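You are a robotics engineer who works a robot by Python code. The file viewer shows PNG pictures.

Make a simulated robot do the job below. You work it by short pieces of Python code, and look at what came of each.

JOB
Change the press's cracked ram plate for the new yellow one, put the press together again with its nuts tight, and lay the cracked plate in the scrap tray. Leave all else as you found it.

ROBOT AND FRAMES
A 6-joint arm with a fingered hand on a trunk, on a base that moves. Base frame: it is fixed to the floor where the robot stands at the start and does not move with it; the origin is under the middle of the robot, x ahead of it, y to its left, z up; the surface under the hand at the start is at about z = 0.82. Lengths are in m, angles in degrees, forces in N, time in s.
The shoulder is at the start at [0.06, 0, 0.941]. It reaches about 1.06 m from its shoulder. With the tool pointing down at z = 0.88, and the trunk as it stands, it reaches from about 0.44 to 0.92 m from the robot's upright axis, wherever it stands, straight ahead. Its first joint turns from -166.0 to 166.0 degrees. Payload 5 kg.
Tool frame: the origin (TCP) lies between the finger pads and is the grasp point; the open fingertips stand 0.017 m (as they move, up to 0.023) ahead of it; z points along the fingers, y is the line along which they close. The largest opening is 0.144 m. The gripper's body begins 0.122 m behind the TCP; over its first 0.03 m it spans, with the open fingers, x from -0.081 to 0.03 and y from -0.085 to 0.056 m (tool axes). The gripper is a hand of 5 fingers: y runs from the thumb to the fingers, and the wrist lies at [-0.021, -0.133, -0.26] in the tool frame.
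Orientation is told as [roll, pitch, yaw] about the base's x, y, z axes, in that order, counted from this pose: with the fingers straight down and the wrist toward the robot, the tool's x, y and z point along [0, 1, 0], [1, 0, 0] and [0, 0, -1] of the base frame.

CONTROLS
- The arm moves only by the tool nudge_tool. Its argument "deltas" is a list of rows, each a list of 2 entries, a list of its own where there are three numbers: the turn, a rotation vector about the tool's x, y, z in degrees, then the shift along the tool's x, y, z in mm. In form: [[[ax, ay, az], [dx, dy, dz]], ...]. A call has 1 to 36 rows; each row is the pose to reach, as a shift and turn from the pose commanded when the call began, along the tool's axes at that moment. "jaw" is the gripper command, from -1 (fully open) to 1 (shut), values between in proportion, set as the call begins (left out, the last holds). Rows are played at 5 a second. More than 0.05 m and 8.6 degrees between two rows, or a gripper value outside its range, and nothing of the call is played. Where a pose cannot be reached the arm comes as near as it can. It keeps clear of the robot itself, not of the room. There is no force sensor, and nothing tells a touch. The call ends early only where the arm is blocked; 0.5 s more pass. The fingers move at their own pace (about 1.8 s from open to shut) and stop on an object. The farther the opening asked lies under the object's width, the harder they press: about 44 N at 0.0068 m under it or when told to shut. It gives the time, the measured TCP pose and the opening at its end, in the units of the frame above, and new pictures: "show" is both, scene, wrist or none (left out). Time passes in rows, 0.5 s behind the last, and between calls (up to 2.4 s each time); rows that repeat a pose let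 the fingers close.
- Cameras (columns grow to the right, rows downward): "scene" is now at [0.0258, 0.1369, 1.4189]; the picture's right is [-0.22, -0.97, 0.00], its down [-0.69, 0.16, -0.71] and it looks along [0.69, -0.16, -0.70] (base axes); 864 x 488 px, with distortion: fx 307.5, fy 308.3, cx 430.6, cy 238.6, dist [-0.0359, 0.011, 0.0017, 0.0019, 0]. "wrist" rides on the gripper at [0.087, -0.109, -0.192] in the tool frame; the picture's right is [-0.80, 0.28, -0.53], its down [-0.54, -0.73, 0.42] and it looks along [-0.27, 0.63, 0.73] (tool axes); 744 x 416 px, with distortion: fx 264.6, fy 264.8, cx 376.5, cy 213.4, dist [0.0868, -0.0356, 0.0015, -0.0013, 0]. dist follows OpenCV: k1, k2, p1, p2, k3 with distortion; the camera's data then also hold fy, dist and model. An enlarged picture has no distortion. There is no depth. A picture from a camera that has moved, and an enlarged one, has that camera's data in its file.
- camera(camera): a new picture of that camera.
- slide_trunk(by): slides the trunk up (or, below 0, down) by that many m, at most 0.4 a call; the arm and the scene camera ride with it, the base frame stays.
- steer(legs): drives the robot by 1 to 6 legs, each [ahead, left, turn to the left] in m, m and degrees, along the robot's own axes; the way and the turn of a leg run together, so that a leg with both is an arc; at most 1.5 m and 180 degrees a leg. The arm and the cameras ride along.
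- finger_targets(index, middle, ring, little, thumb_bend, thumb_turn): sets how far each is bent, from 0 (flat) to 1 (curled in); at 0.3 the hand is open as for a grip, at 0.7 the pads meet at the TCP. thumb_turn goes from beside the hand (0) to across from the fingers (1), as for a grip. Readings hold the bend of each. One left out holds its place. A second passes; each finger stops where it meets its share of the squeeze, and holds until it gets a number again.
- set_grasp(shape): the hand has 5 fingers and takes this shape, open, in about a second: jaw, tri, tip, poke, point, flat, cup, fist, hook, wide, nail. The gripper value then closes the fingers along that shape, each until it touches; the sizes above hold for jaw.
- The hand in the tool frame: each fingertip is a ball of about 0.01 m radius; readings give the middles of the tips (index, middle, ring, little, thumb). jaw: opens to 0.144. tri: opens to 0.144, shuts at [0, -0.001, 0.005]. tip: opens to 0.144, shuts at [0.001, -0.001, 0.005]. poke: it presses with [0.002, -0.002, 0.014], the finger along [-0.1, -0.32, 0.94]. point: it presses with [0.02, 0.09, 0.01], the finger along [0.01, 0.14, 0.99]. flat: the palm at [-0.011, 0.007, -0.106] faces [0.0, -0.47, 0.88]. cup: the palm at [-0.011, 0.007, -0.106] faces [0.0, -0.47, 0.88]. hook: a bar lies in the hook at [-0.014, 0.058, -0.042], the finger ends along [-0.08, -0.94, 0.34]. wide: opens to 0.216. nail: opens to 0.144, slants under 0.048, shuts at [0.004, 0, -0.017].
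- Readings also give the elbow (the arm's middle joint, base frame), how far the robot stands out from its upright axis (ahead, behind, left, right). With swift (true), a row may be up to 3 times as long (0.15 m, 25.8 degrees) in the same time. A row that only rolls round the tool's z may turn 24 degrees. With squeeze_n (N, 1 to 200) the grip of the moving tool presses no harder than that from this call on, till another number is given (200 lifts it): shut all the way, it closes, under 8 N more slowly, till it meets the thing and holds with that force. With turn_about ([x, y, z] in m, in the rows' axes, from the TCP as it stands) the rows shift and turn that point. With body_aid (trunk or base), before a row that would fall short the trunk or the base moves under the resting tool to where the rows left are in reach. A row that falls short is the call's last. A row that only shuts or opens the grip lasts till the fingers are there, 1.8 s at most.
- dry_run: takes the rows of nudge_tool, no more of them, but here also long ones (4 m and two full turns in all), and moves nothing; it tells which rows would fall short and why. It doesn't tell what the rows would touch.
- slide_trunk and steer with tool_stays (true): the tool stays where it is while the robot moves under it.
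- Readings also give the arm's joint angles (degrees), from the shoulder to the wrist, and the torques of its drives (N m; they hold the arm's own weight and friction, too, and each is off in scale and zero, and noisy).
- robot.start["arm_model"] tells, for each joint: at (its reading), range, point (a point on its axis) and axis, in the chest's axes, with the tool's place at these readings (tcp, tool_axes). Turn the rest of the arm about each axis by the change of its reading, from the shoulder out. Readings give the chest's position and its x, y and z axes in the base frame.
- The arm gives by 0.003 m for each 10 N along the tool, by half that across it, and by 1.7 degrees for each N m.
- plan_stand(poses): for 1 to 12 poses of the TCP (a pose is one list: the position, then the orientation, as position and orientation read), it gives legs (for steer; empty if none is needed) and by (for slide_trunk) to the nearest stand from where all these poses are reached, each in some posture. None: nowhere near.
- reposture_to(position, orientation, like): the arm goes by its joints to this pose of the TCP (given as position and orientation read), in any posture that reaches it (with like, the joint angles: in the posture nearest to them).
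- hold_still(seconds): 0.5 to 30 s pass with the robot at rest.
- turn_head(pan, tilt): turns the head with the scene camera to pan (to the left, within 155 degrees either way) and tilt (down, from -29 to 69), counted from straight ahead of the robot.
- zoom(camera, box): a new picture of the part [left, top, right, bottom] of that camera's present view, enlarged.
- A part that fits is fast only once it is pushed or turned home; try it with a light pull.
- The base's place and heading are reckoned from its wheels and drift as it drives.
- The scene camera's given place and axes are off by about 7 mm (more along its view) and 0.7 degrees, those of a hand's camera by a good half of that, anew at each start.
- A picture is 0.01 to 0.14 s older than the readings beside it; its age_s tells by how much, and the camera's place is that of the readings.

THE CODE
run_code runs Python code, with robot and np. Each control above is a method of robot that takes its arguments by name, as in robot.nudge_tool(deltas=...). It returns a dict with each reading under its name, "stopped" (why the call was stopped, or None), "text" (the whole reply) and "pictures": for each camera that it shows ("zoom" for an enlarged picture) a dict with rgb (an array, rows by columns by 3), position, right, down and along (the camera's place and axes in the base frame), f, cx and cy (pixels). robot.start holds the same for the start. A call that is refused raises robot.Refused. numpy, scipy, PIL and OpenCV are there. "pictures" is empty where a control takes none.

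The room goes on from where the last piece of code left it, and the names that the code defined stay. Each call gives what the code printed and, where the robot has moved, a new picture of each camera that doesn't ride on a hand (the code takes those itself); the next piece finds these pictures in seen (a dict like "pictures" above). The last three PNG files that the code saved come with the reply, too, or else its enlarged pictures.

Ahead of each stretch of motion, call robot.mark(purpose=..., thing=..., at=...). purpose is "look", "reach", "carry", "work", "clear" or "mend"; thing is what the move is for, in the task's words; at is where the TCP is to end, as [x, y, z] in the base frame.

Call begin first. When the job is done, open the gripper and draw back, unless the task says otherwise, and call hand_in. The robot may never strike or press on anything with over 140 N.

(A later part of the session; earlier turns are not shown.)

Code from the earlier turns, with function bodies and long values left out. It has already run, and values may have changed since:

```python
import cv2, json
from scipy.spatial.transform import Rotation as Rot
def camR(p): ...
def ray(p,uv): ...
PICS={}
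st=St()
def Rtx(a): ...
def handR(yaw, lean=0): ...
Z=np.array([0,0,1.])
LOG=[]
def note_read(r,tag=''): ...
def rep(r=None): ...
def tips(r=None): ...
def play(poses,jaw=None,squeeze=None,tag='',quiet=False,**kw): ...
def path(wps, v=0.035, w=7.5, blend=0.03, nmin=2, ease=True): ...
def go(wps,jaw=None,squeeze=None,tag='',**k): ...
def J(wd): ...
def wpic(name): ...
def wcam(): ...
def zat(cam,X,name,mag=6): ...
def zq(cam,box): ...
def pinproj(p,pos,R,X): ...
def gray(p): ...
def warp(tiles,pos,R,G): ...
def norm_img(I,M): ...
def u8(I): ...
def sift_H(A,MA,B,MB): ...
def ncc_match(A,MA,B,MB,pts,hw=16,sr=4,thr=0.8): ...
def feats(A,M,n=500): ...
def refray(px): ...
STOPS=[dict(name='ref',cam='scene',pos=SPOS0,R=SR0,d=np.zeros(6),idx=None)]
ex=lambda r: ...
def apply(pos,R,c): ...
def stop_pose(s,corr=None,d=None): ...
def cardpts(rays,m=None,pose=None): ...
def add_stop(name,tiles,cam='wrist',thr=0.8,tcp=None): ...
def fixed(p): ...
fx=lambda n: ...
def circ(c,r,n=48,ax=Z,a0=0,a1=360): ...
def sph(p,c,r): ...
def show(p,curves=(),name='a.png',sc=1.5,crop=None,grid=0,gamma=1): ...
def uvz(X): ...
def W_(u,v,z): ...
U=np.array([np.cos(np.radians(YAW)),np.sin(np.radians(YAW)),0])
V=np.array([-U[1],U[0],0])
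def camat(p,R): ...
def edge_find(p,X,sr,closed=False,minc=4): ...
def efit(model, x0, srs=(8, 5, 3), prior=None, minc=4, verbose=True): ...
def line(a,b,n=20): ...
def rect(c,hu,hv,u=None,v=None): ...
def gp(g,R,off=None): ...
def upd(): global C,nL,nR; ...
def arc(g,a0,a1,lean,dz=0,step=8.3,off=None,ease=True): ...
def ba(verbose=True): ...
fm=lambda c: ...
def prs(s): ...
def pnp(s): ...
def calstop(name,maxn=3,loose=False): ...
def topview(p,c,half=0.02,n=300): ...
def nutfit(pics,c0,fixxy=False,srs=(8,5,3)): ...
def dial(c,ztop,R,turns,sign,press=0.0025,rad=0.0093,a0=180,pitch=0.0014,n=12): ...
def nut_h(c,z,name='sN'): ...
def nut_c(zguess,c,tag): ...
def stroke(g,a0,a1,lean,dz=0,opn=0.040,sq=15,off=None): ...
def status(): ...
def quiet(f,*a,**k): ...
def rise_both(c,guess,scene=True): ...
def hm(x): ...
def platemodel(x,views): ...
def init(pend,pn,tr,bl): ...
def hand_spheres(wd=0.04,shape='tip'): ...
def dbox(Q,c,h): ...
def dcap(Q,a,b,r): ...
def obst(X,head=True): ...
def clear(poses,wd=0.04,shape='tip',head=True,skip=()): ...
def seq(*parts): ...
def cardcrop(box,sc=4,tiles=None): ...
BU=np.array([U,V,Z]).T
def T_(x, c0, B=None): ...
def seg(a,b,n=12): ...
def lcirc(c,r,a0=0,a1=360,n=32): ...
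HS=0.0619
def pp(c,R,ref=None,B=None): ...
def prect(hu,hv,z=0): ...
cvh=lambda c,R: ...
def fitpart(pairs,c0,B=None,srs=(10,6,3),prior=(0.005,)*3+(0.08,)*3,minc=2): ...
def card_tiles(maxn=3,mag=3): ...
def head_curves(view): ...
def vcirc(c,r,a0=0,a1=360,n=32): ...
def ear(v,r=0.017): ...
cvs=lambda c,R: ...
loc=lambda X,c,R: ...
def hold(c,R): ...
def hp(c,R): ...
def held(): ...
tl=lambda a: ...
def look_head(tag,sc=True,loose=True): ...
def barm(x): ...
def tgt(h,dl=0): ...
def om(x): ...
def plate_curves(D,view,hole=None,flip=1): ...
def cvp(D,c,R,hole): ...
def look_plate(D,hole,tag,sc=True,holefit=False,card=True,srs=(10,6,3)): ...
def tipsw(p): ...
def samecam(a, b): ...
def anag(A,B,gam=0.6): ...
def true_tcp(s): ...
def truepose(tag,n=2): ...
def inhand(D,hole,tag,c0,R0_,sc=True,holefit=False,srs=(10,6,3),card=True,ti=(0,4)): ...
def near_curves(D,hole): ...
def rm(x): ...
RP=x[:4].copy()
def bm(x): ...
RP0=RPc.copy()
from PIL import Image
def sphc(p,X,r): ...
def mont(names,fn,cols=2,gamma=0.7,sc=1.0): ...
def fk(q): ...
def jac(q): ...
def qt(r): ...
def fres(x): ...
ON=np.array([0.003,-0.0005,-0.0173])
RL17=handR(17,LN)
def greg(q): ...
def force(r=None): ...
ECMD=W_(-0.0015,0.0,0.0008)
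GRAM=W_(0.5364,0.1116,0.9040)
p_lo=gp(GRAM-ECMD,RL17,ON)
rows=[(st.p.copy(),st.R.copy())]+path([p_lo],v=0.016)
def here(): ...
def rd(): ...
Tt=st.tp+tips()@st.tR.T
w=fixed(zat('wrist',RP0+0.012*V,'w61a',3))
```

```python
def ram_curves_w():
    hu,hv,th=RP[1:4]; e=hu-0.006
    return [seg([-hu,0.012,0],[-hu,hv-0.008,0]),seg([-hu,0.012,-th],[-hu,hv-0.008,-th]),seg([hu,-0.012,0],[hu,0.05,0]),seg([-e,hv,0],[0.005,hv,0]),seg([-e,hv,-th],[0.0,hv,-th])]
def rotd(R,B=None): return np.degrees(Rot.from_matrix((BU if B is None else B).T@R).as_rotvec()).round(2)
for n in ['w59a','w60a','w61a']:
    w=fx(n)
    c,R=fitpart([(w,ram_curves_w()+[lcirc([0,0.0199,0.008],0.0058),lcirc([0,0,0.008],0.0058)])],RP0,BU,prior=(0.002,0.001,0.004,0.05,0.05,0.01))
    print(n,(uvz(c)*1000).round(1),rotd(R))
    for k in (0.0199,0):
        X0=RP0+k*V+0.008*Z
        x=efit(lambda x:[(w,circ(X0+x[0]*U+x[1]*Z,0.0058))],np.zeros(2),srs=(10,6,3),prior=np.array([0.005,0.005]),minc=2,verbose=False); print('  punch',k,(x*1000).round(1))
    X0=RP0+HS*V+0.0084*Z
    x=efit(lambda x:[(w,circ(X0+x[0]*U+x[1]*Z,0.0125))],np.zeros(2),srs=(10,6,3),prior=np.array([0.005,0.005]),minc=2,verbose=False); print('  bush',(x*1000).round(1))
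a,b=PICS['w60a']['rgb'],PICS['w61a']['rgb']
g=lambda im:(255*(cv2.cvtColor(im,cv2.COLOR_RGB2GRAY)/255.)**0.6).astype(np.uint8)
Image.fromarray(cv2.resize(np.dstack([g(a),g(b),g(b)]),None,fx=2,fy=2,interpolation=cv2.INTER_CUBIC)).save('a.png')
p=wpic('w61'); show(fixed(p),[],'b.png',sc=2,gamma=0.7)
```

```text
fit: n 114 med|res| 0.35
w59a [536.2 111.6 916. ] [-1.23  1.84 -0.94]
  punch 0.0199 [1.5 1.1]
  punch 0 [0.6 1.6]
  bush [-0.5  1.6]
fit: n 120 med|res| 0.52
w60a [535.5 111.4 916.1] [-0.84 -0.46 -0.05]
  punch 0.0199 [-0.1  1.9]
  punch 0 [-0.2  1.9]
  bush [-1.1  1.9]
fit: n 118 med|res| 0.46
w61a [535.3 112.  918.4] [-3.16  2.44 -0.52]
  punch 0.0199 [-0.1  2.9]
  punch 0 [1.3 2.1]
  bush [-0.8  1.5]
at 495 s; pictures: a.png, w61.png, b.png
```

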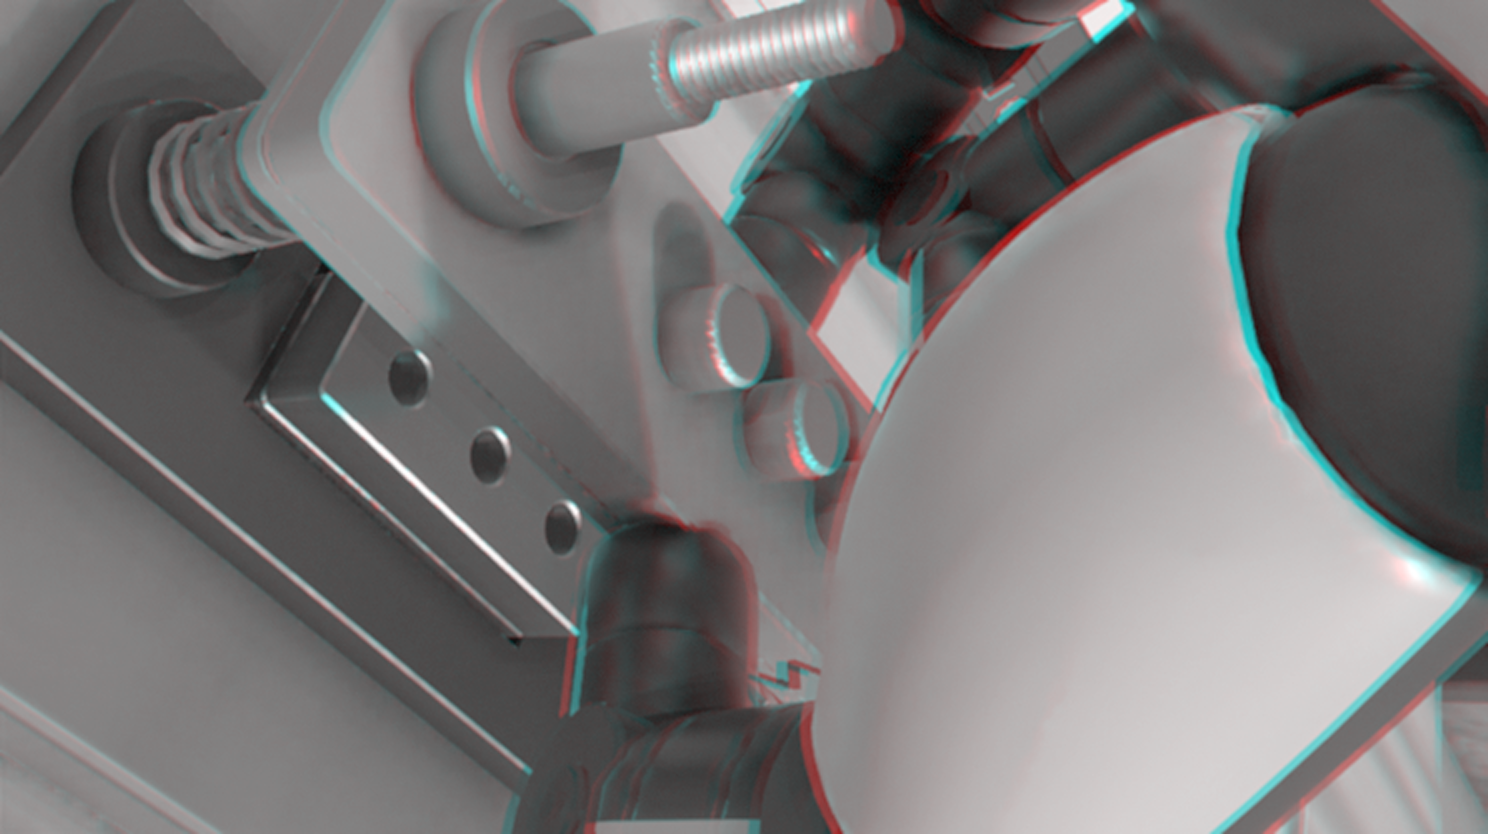

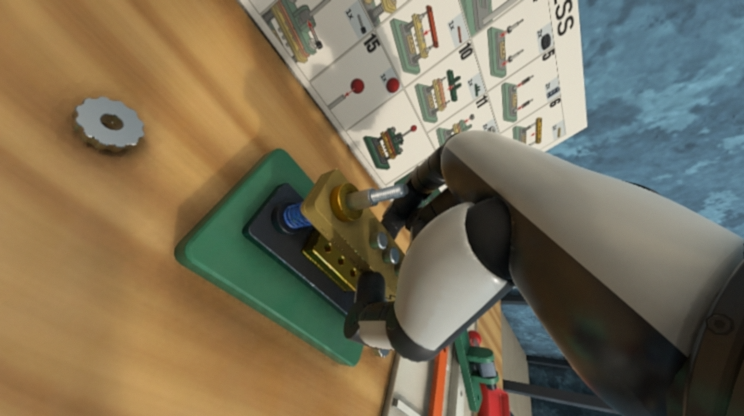

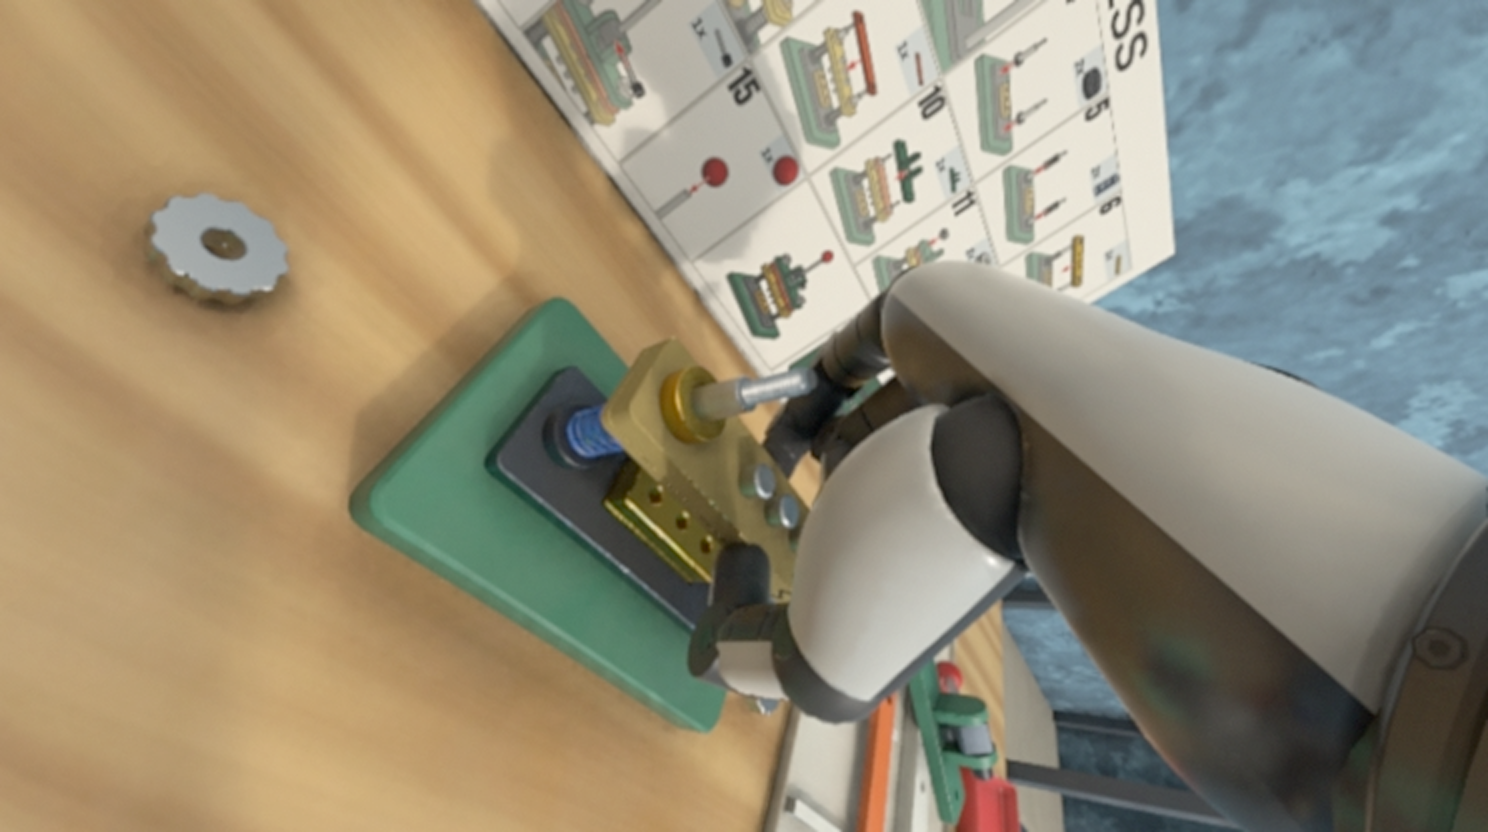

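```python
def on_toolx(p,uv,x,tp,tR):
    o_,d_=ray(p,uv); o_=tR.T@(o_-tp); d_=tR.T@d_; t=(x-o_[0])/d_[0]; return o_+t*d_
w=fixed(zat('wrist',st.tp+st.tR@np.array([-0.005,0.015,-0.04]),'w61b',5)); show(w,[],'a.png',sc=2,gamma=0.5,grid=20)
w0=fx('w61a')
for uv in [(462,100),(447,140)]:
    X=on_toolx(w0,uv,-0.001,st.tp,st.tR); print(uv,(X*1000).round(1),(uvz(st.tp+st.tR@X)*1000).round(1))
print(st.r['text'])
s=fixed(zat('scene',RP0+0.04*V,'s61a',6))
r=robot.hold_still(seconds=0.5) if False else None
```

```text
(462, 100) [ -1.   28.7 -47.8] [565.8 120.3 938. ]
(447, 140) [ -1.   15.6 -45.8] [552.7 119.5 936.1]
clock: 488.9
position: [0.4842, 0.2552, 0.8935]
orientation: [-24.0, 0.1, 16.9]
width: 0.0308
shape: nail
bend: [0.72, 1.0, 1.0, 1.0, 0.48, 1.0]
fingertips: [[0.0026, 0.0232, -0.0161], [-0.0114, -0.0032, -0.0831], [-0.0352, -0.0063, -0.0924], [-0.0534, -0.0076, -0.0997], [0.0031, -0.0265, -0.0189]]
joint angles: [-47.7, -2.9, 0.0, 120.6, -65.9, 57.8, 36.9]
joint torques: [-0.87, -22.07, 0.26, -21.56, -2.26, -0.37, -0.08]
elbow: [0.073, 0.0139, 1.2966]
joints allow a turn about the tool's z of: [130.0, -140.0]
trunk travel left (down, up): [-0.35, 0.24]
robot x, y, heading: [0.0004, -0.0002, 0.0]
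stands out: [0.558, 0.319, 0.398, 0.319]
chest position: [0.0007, 0.0013, 0.9415]
chest axes: [[1.0, 0.0, -0.0003], [0.0, 1.0, -0.0009], [0.0003, 0.0009, 1.0]]
head pan, tilt: [-12.9, 44.6]
at 499 s; pictures: w61b.png, a.png, s61a.png
```

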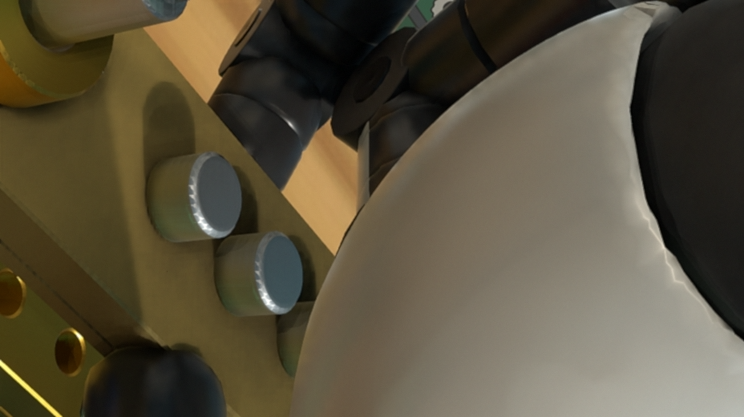

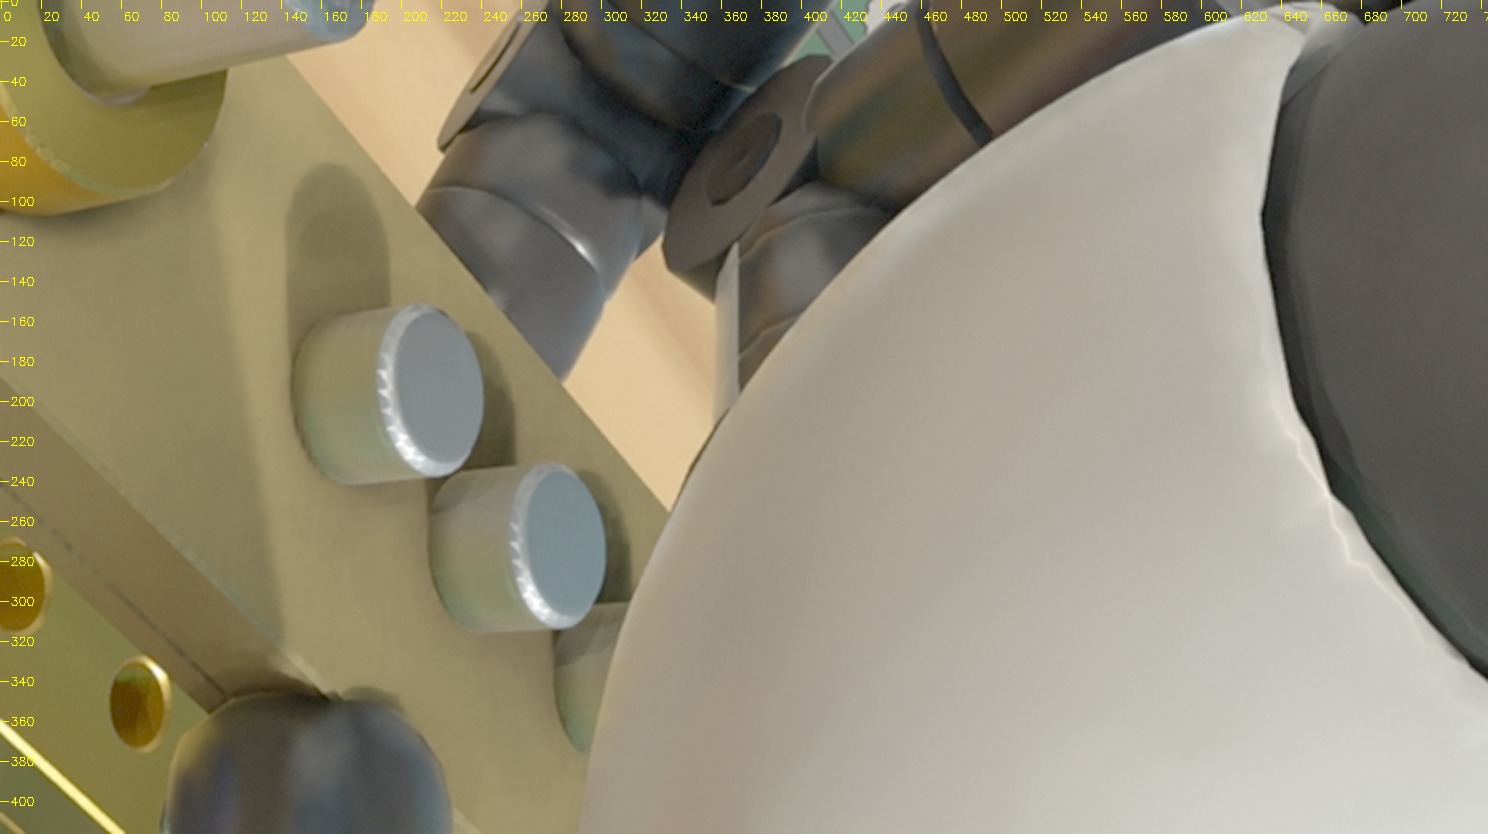

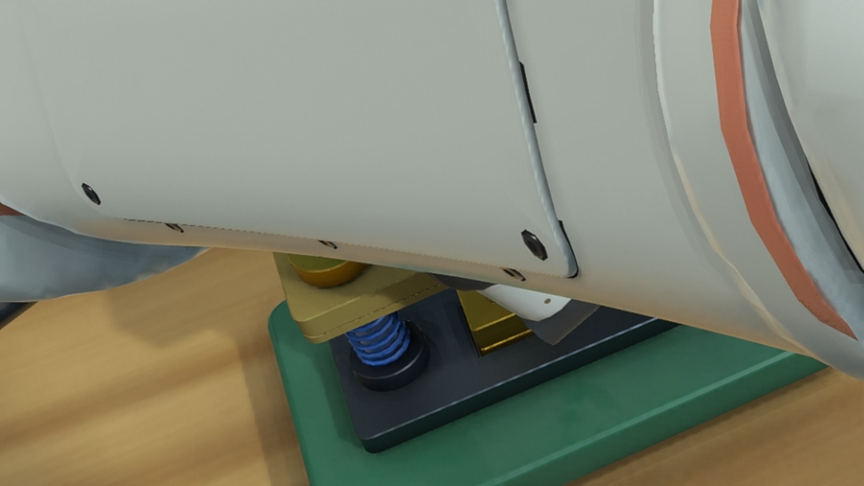

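```python
for s_ in STOPS[-4:]:
    tp_,tR_=true_tcp(s_); cp_,cR_=s_['cmd']
    print(s_['name'],(uvz(tp_-cp_)*1000).round(1),np.degrees(uvz(Rot.from_matrix(tR_@cR_.T).as_rotvec())).round(2))
for l in LOG[-5:]: print(l['r']['orientation'],l['r']['joint torques'],l['r']['bend'],l['r']['clock'])
```

```text
w58 [-1.6  0.   1.6] [-0.26 -0.05 -0.36]
w59 [-1.5 -0.   0.5] [-0.26 -0.02 -0.38]
w60 [-1.1  0.6  2.7] [-0.16 -0.17 -0.49]
w61 [-1.3  0.3  0.6] [ 1.06  0.02 -0.08]
[-25.3, -0.1, 16.7] [0.48, -24.01, 0.26, -24.56, -2.54, -0.88, 0.05] [0.31, 0.91, 0.95, 0.96, 0.34, 0.98] 472.4
[-25.3, 0.0, 16.7] [0.51, -25.09, 0.5, -23.17, -2.25, -0.58, 0.1] [0.67, 0.93, 0.95, 0.96, 0.48, 1.0] 482.2
[-25.3, 0.0, 16.7] [0.01, -24.21, 0.33, -23.7, -2.34, -0.34, 0.03] [0.71, 0.96, 0.98, 0.99, 0.48, 1.0] 483.6
[-25.1, -0.1, 16.5] [0.24, -20.78, 0.26, -18.4, -1.27, -0.25, -0.08] [0.72, 1.0, 1.0, 1.0, 0.48, 1.0] 484.5
[-24.0, 0.1, 16.9] [-0.87, -22.07, 0.26, -21.56, -2.26, -0.37, -0.08] [0.72, 1.0, 1.0, 1.0, 0.48, 1.0] 488.9
at 499 s; pictures: none, as the robot has not moved
```

```python
def about(p,R,g,rv):
    Q=ex(np.radians(rv)); return (g+Q@(p-g),Q@R)
def ramlook(tag,c0,R0_,top=0.0):
    truepose(tag); print(' hand rot',np.degrees(uvz(Rot.from_matrix(st.tR@st.R.T).as_rotvec())).round(2))
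    w=fixed(zat('wrist',c0+0.02*R0_[:,1],'w'+tag+'a',2.8))
    c,R=fitpart([(w,ram_curves_w()+[lcirc([0,0.0199,0.008],0.0058),lcirc([0,0,0.008],0.0058),lcirc([0,HS,0.0084],0.0125)])],c0,R0_,prior=(0.001,0.001,0.004,0.05,0.05,0.01))
    Tt=st.tp+tips()@st.tR.T
    print(' plate',(uvz(c)*1000).round(1),rotd(R),'tips on plate',(((Tt[[0,4]]-c)@R)*1000).round(1).tolist())
    show(w,cvp(RP,c,R,0.013)[:2]+[c+lcirc([0,k,0.008],0.0058)@R.T for k in (0.0199,0)]+[c+lcirc([0,HS,0.0084],0.0125)@R.T,circ(RP0*[1,1,0]+HS*V+0.942*Z,0.006)],'a.png',sc=1.8,gamma=0.6)
    st.oc=st.tR.T@(c-st.tp); st.oR=st.tR.T@R
    return c,R
g=st.p+st.R@ON
rows=[about(st.p+0.001*k*Z,st.R,g+0.001*k*Z,U*2.5*k/3) for k in (1,2,3)]
play(rows,quiet=True); rd(); print(st.r['orientation'],st.r['joint torques'])
c62,R62_=ramlook('62',W_(0.536,0.1116,0.9195),ex(np.radians(-1.0)*U)@BU)
```

```text
t 503 err [-2.1  0.3  2.4] w 0.0307 tips [[3.0, 24.0, -17.9], [3.1, -26.5, -18.9]] F uvz [2.6 0.1 6.8] M [ 0.77  0.26 -0.37]
[-21.8, 0.3, 16.5] [-1.6, -19.9, 0.41, -19.07, -1.86, -0.42, -0.57]
true-cmd uvz mm [-1.3  0.1  1.5] z 0.8974
 hand rot [ 0.72  0.23 -0.3 ]
fit: n 145 med|res| 0.59
 plate [534.3 113.2 921.9] [-3.3   1.2   1.48] tips on plate [[27.1, -1.8, -8.6], [-23.4, 0.2, -8.5]]
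at 506 s; pictures: scene, w62a.png, a.png
```

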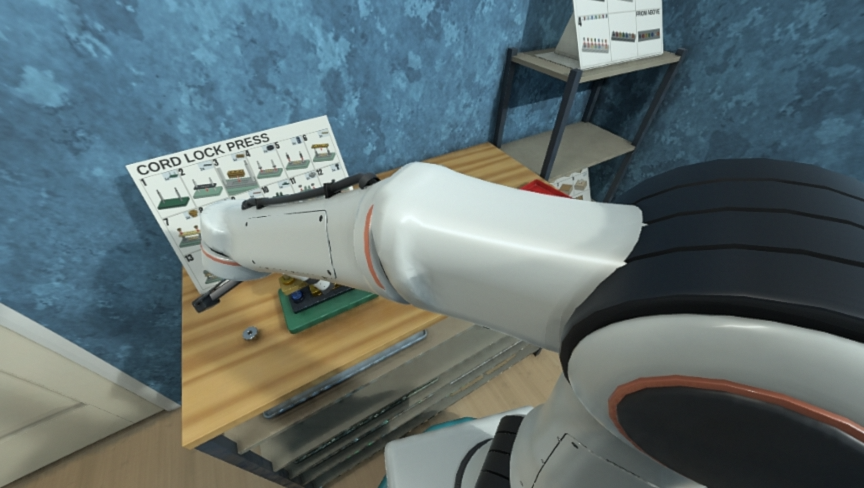

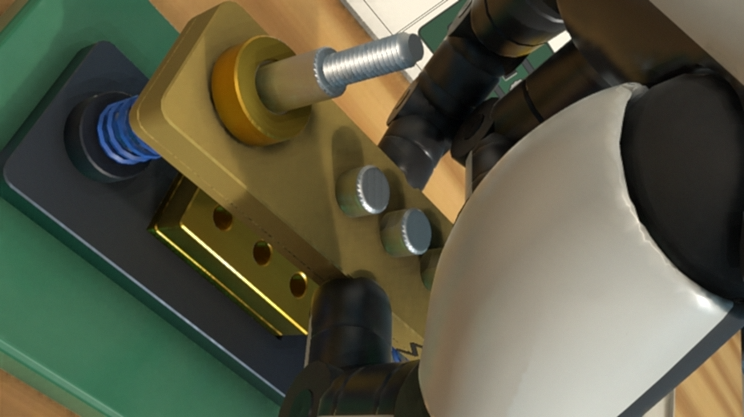

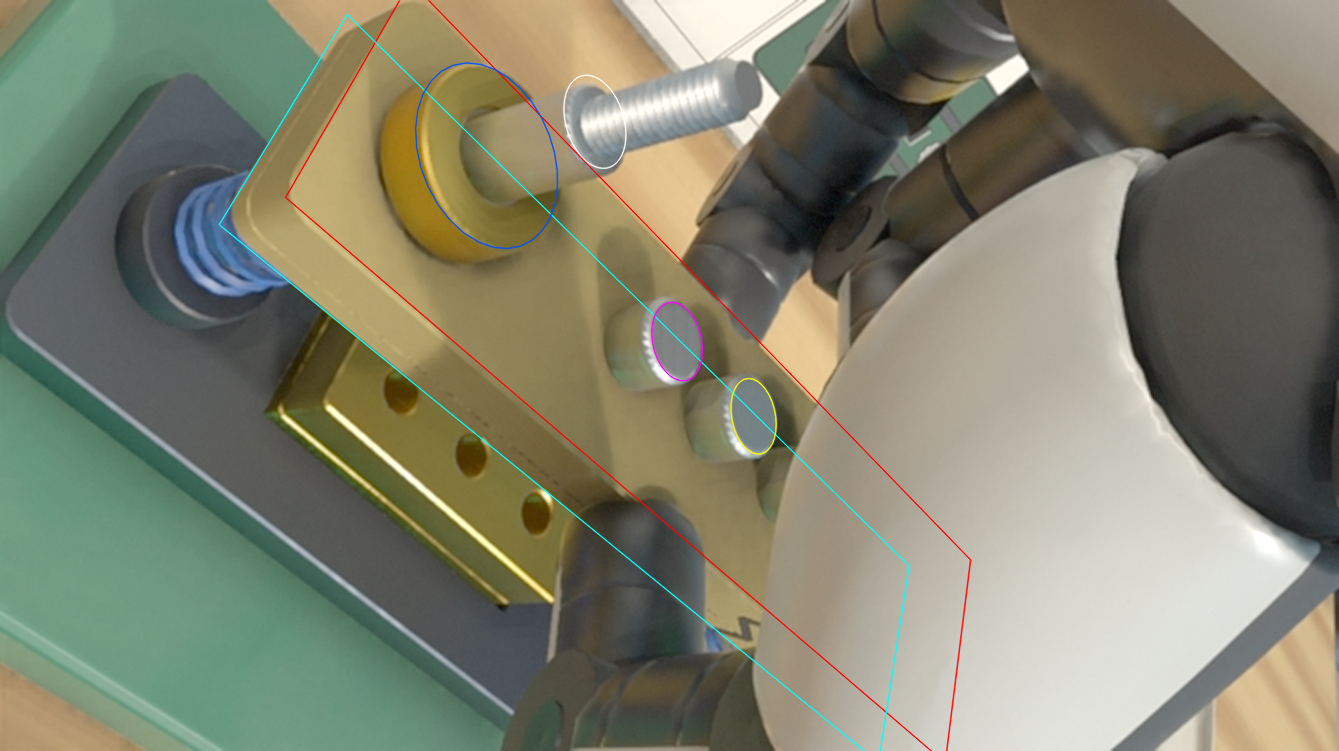

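```python
play([here(),here()],jaw=1,squeeze=9,quiet=True); rd(); print(st.r['orientation'],st.r['joint torques'])
c63,R63_=ramlook('63',W_(0.536,0.1116,0.9195),ex(np.radians(-2.0)*U)@BU)
```

```text
t 510 err [-1.3  0.7  0.5] w 0.0308 tips [[2.8, 24.3, -16.2], [2.5, -25.8, -17.5]] F uvz [ 1.9 -0.5  4.6] M [ 0.37  0.15 -0.42]
[-21.8, 0.0, 16.6] [-1.13, -21.74, 0.35, -20.51, -1.63, -0.6, -0.38]
true-cmd uvz mm [-1.7  0.7  1.7] z 0.8976
 hand rot [ 0.66 -0.02 -0.37]
fit: n 155 med|res| 0.59
 plate [534.8 111.4 917.4] [-0.94 -0.73  0.43] tips on plate [[26.1, -0.1, -6.1], [-24.0, 0.7, -4.2]]
at 511 s; pictures: scene, w63a.png, a.png
```

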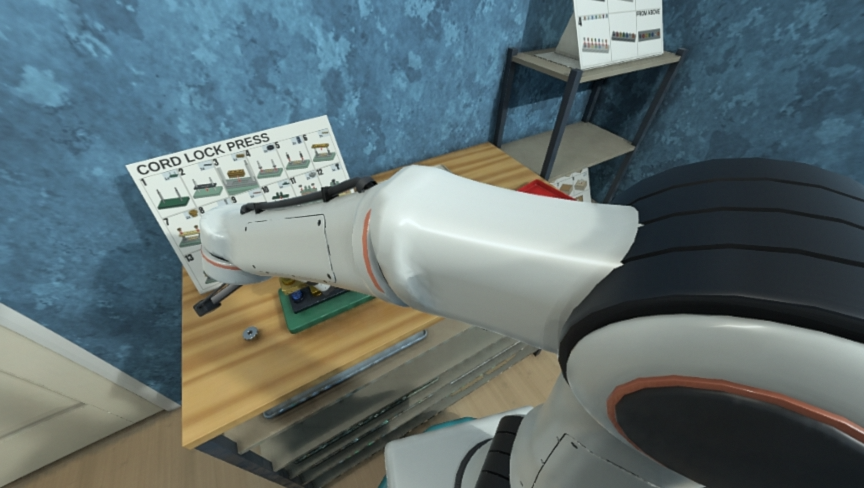

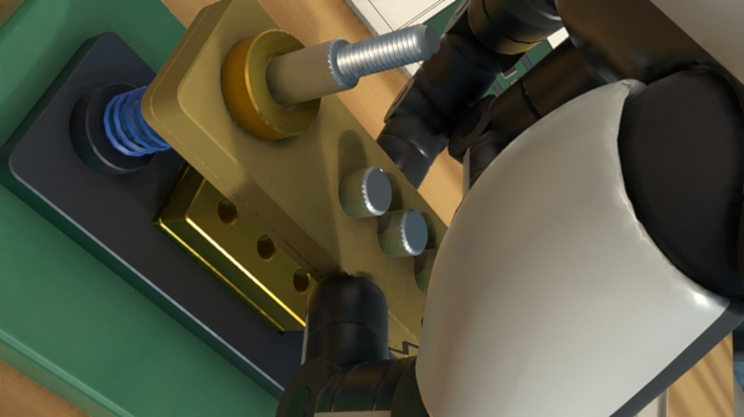

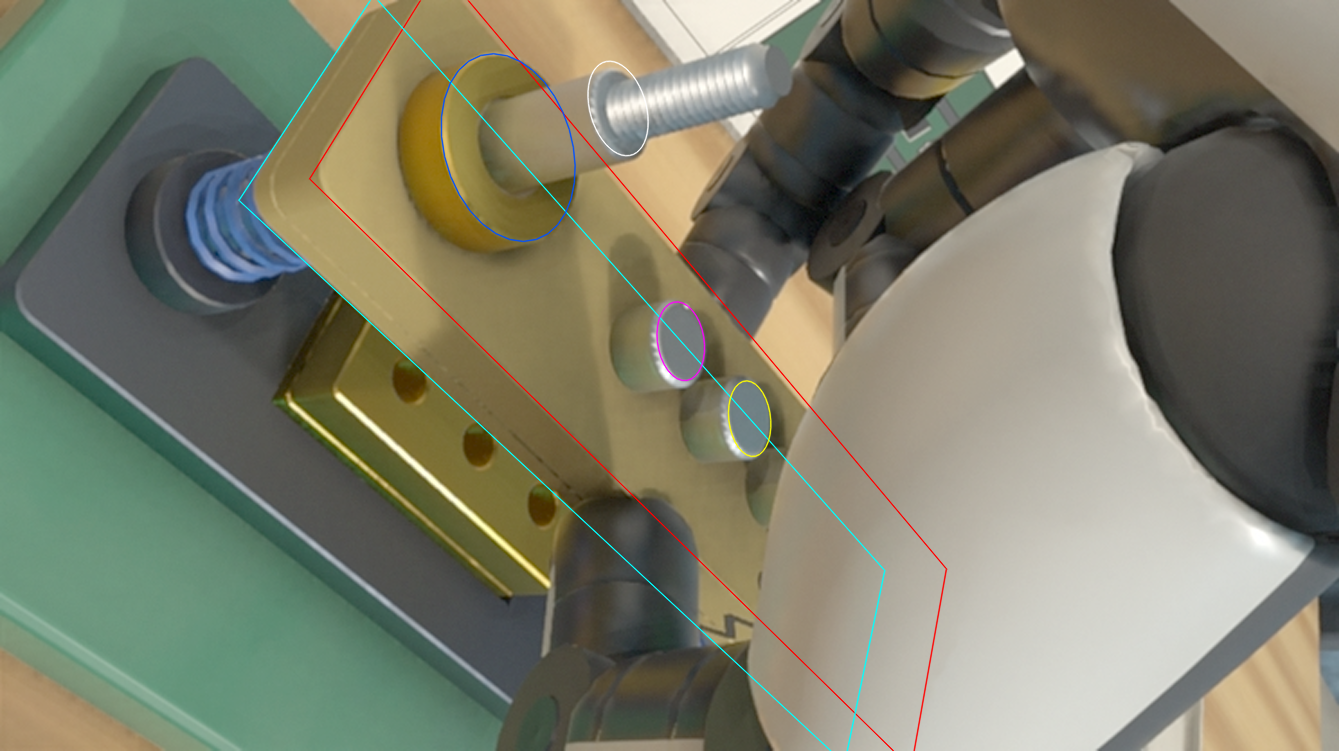

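```python
ps=[]
for k in range(8):
    r=robot.zoom(camera='wrist',box=[250,150,516,299]); p=r['pictures']['zoom']; ps.append(p)
    Rc=camR(p)
    if k==0: Rc0=Rc; pc0=np.array(p['position']); print([k_ for k_ in r.keys()])
    print(r.get('clock'),(uvz(np.array(p['position'])-pc0)*1000).round(1),np.degrees(uvz(Rot.from_matrix(Rc@Rc0.T).as_rotvec())).round(2),r.get('position'),r.get('orientation'),r.get('width'),r.get('joint torques'))
for k in range(6): PICS['v%d'%k]=ps[k]
mont(['v%d'%k for k in range(6)],'a.png')
```

```text
['stopped', 'text', '2.82 times; it has an f, cx and cy of its own', 'pictures']
None [0. 0. 0.] [0. 0. 0.] None None None None
None [0. 0. 0.] [0. 0. 0.] None None None None
None [0. 0. 0.] [0. 0. 0.] None None None None
None [0. 0. 0.] [0. 0. 0.] None None None None
None [0. 0. 0.] [0. 0. 0.] None None None None
None [0. 0. 0.] [0. 0. 0.] None None None None
None [0. 0. 0.] [0. 0. 0.] None None None None
None [0. 0. 0.] [0. 0. 0.] None None None None
at 511 s; pictures: a.png
```

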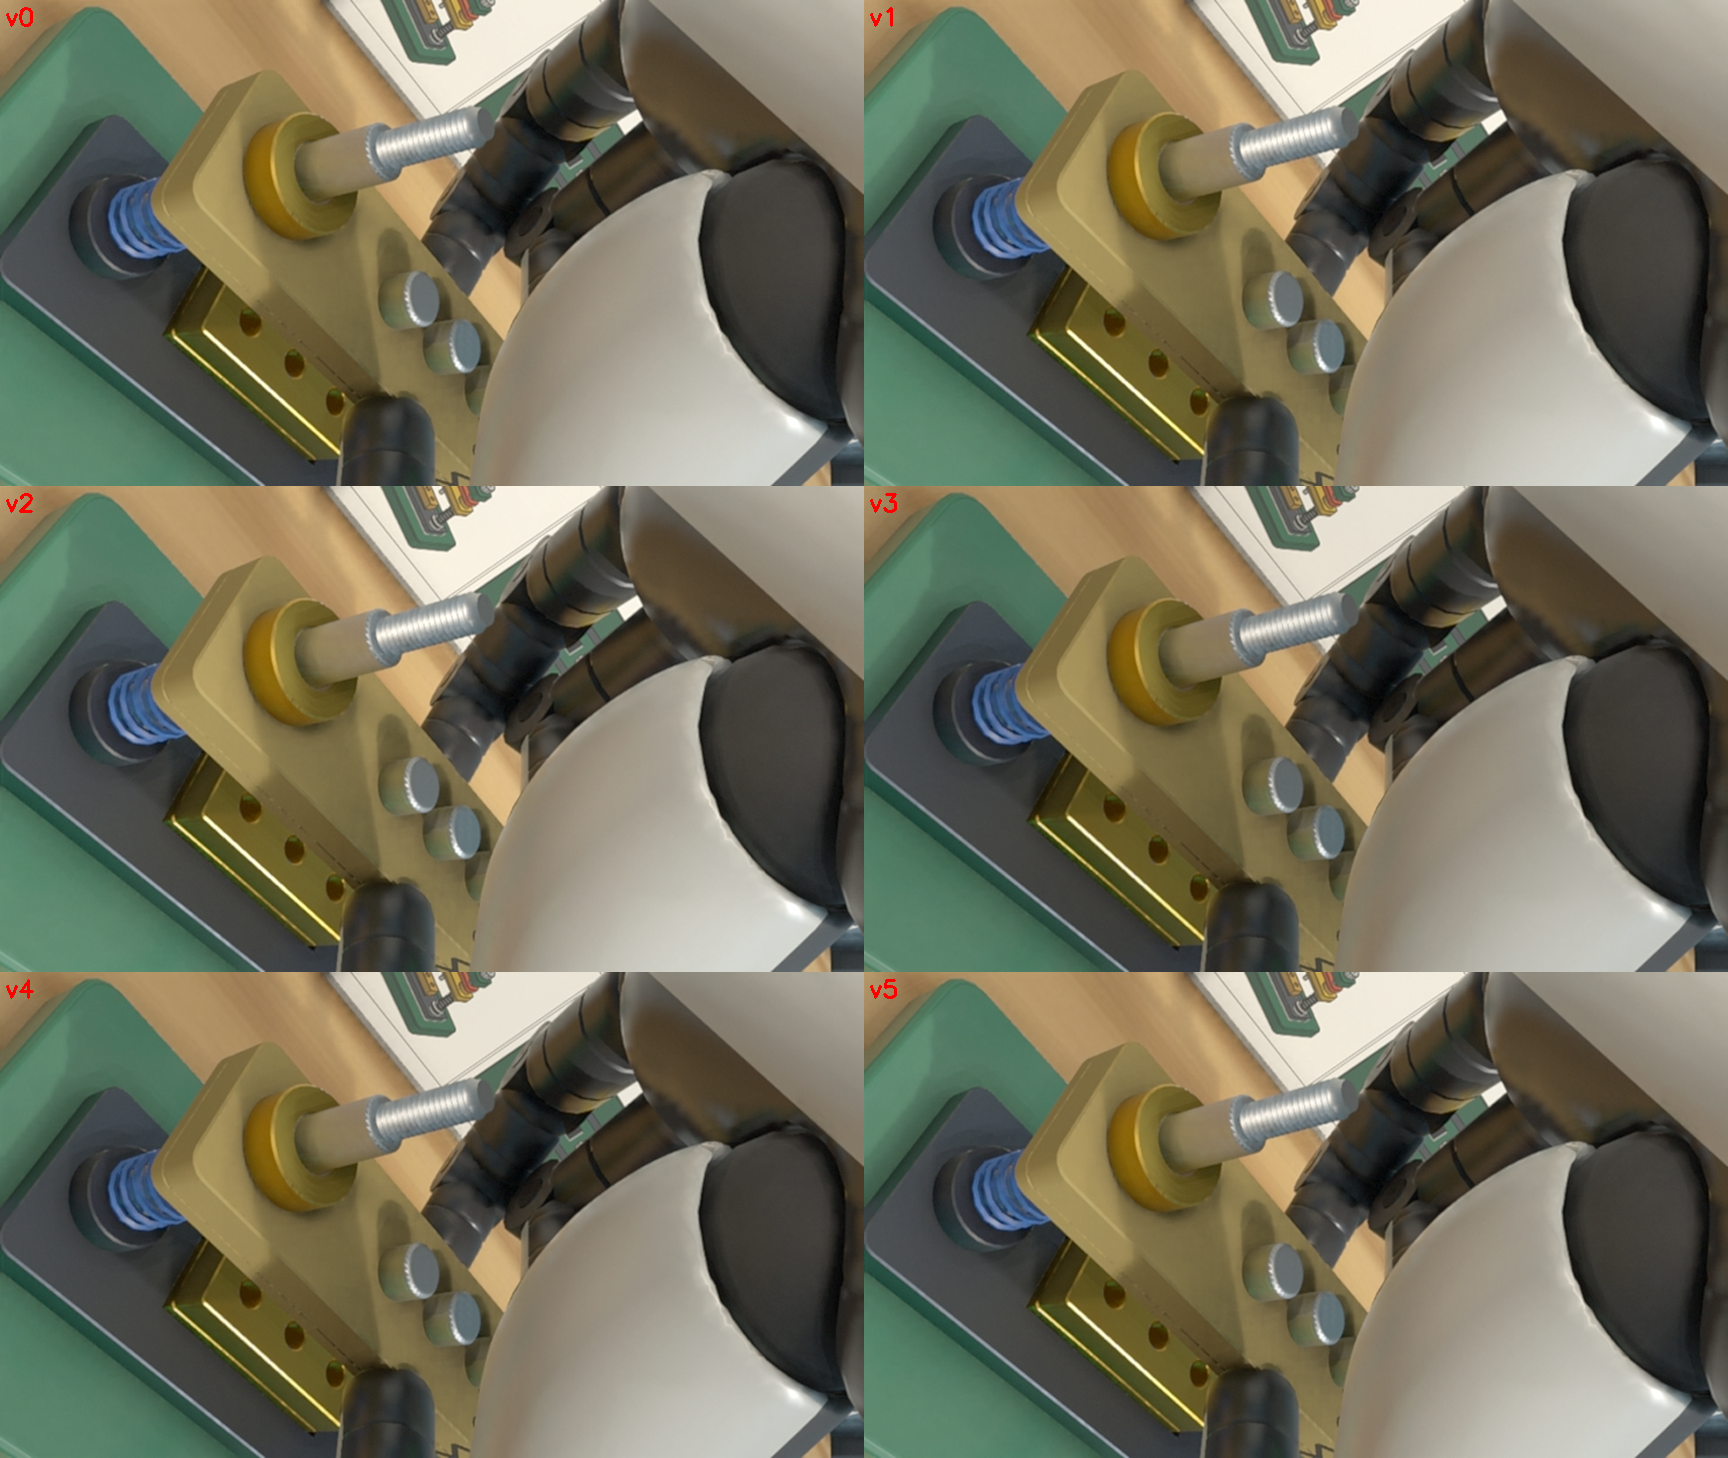

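```python
def cmp(ps):
    R0c=camR(ps[0]); p0c=np.array(ps[0]['position'])
    for p in ps: print('   ',(uvz(np.array(p['position'])-p0c)*1000).round(1),np.degrees(uvz(Rot.from_matrix(camR(p)@R0c.T).as_rotvec())).round(2))
for s_ in STOPS[-22:]:
    nm=s_['name']; names=[n for n in PICS if n.startswith(nm) and PICS[n].get('cam')=='wrist' and (len(n)==len(nm) or not n[len(nm)].isdigit())]
    print(nm,names); cmp(list(s_['tiles'])+[PICS[n] for n in names])
```

```text
w40 ['w40a', 'w40b']
    [0. 0. 0.] [0. 0. 0.]
    [0. 0. 0.] [0. 0. 0.]
    [0. 0. 0.] [0. 0. 0.]
    [0. 0. 0.] [0. 0. 0.]
w41 ['w41a']
    [0. 0. 0.] [0. 0. 0.]
    [0. 0. 0.] [0. 0. 0.]
    [0. 0. 0.] [0. 0. 0.]
w42 []
    [0. 0. 0.] [0. 0. 0.]
    [0. 0. 0.] [0. 0. 0.]
w43 ['w43a', 'w43b']
    [0. 0. 0.] [0. 0. 0.]
    [0. 0. 0.] [0. 0. 0.]
    [0. 0. 0.] [0. 0. 0.]
    [0. 0. 0.] [0. 0. 0.]
w44 ['w44a', 'w44b']
    [0. 0. 0.] [0. 0. 0.]
    [0. 0. 0.] [0. 0. 0.]
    [0. 0. 0.] [0. 0. 0.]
    [0. 0. 0.] [0. 0. 0.]
w45 ['w45a']
    [0. 0. 0.] [0. 0. 0.]
    [0. 0. 0.] [0. 0. 0.]
    [0. 0. 0.] [0. 0. 0.]
w48 ['w48a']
    [0. 0. 0.] [0. 0. 0.]
    [0. 0. 0.] [0. 0. 0.]
    [0. 0. 0.] [0. 0. 0.]
    [0. 0. 0.] [0. 0. 0.]
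w49 ['w49a']
    [0. 0. 0.] [0. 0. 0.]
    [-0.8  2.4  0.2] [-0.05  0.25  0.09]
    [1.8 2.1 2.6] [0.06 1.05 0.83]
w50 ['w50a']
    [0. 0. 0.] [0. 0. 0.]
    [0. 0. 0.] [0. 0. 0.]
    [0. 0. 0.] [0. 0. 0.]
w51 ['w51a']
    [0. 0. 0.] [0. 0. 0.]
    [0. 0. 0.] [ 0.01 -0.   -0.  ]
    [0. 0. 0.] [ 0. -0. -0.]
w53 []
    [0. 0. 0.] [0. 0. 0.]
    [ 1.8  1.8 -8.7] [-0.29  0.39 -0.04]
w54 ['w54a', 'w54b']
    [0. 0. 0.] [0. 0. 0.]
    [0. 0. 0.] [0. 0. 0.]
    [0. 0. 0.] [0. 0. 0.]
    [0. 0. 0.] [0. 0. 0.]
w55 ['w55a']
    [0. 0. 0.] [0. 0. 0.]
    [0. 0. 0.] [0. 0. 0.]
    [0. 0. 0.] [0. 0. 0.]
w56 ['w56a']
    [0. 0. 0.] [0. 0. 0.]
    [-2.1  0.4 -0.2] [ 0.01  0.1  -0.03]
    [-2.4 -1.4  2.4] [-0.09  0.23  0.  ]
w57 ['w57a']
    [0. 0. 0.] [0. 0. 0.]
    [0. 0. 0.] [0. 0. 0.]
    [0. 0. 0.] [0. 0. 0.]
wc2 ['wc2a']
    [0. 0. 0.] [0. 0. 0.]
    [0. 0. 0.] [0. 0. 0.]
    [0. 0. 0.] [0. 0. 0.]
w58 ['w58a']
    [0. 0. 0.] [0. 0. 0.]
    [0. 0. 0.] [0. 0. 0.]
    [0. 0. 0.] [0. 0. 0.]
w59 ['w59a']
    [0. 0. 0.] [0. 0. 0.]
    [0. 0. 0.] [0. 0. 0.]
    [0. 0. 0.] [0. 0. 0.]
w60 ['w60a']
    [0. 0. 0.] [0. 0. 0.]
    [-0.5 -1.2  1.5] [ 0.62 -0.13  0.1 ]
    [-1.9 -3.6  4.3] [1.14 0.1  0.28]
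w61 ['w61a', 'w61', 'w61b']
    [0. 0. 0.] [0. 0. 0.]
    [-0.9  0.2  0.7] [ 0.18 -0.    0.12]
    [-0.1 -0.2  0.3] [0.02 0.02 0.01]
    [-1.4 -0.3  0. ] [-0.14 -0.01  0.15]
    [1.2 0.2 2.1] [ 0.44 -0.01 -0.32]
w62 ['w62a']
    [0. 0. 0.] [0. 0. 0.]
    [ 0.1  0.3 -0.3] [-0.11 -0.01 -0.01]
    [0.1 0.1 0.2] [ 0.03 -0.05 -0.09]
w63 ['w63a']
    [0. 0. 0.] [0. 0. 0.]
    [-0.1 -0.2  0.3] [ 0.05 -0.05  0.05]
    [-1.6 -0.9 -4.7] [-0.76  0.09  0.32]
at 511 s; pictures: none, as the robot has not moved
```

```python
r=robot.hold_still(seconds=0.5); note_read(r); rd(); print(st.r['orientation'],st.r['joint torques'],st.r['bend'])
c64,R64_=ramlook('64',W_(0.536,0.1116,0.9175),BU)
cmp(list(STOPS[-1]['tiles'])+[PICS['w64a']])
s=fixed(zat('scene',RP0+0.02*V,'s64a',6)); show(s,cvp(RP,c64,R64_,0.013),'b.png',sc=1.6,gamma=0.7)
```

```text
t 511 err [-1.3 -0.1 -0.2] w 0.0293 tips [[2.6, 24.0, -16.1], [2.5, -25.8, -17.5]] F uvz [ 0.5  0.2 -5.6] M [0.16 0.19 0.13]
[-22.7, -0.1, 16.8] [-0.06, -26.3, 0.43, -26.06, -2.81, -0.59, 0.08] [0.72, 1.0, 1.0, 1.0, 0.48, 1.0]
true-cmd uvz mm [-2.   0.2 -0.2] z 0.8957
 hand rot [-0.19 -0.01 -0.06]
fit: n 156 med|res| 0.65
 plate [534.5 112.3 918.2] [-1.06 -1.31  0.29] tips on plate [[25.7, -1.3, -9.3], [-24.0, -0.6, -6.9]]
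    [0. 0. 0.] [0. 0. 0.]
    [0. 0. 0.] [0. 0. 0.]
    [0. 0. 0.] [0. 0. 0.]
at 511 s; pictures: scene, a.png, s64a.png, b.png
```

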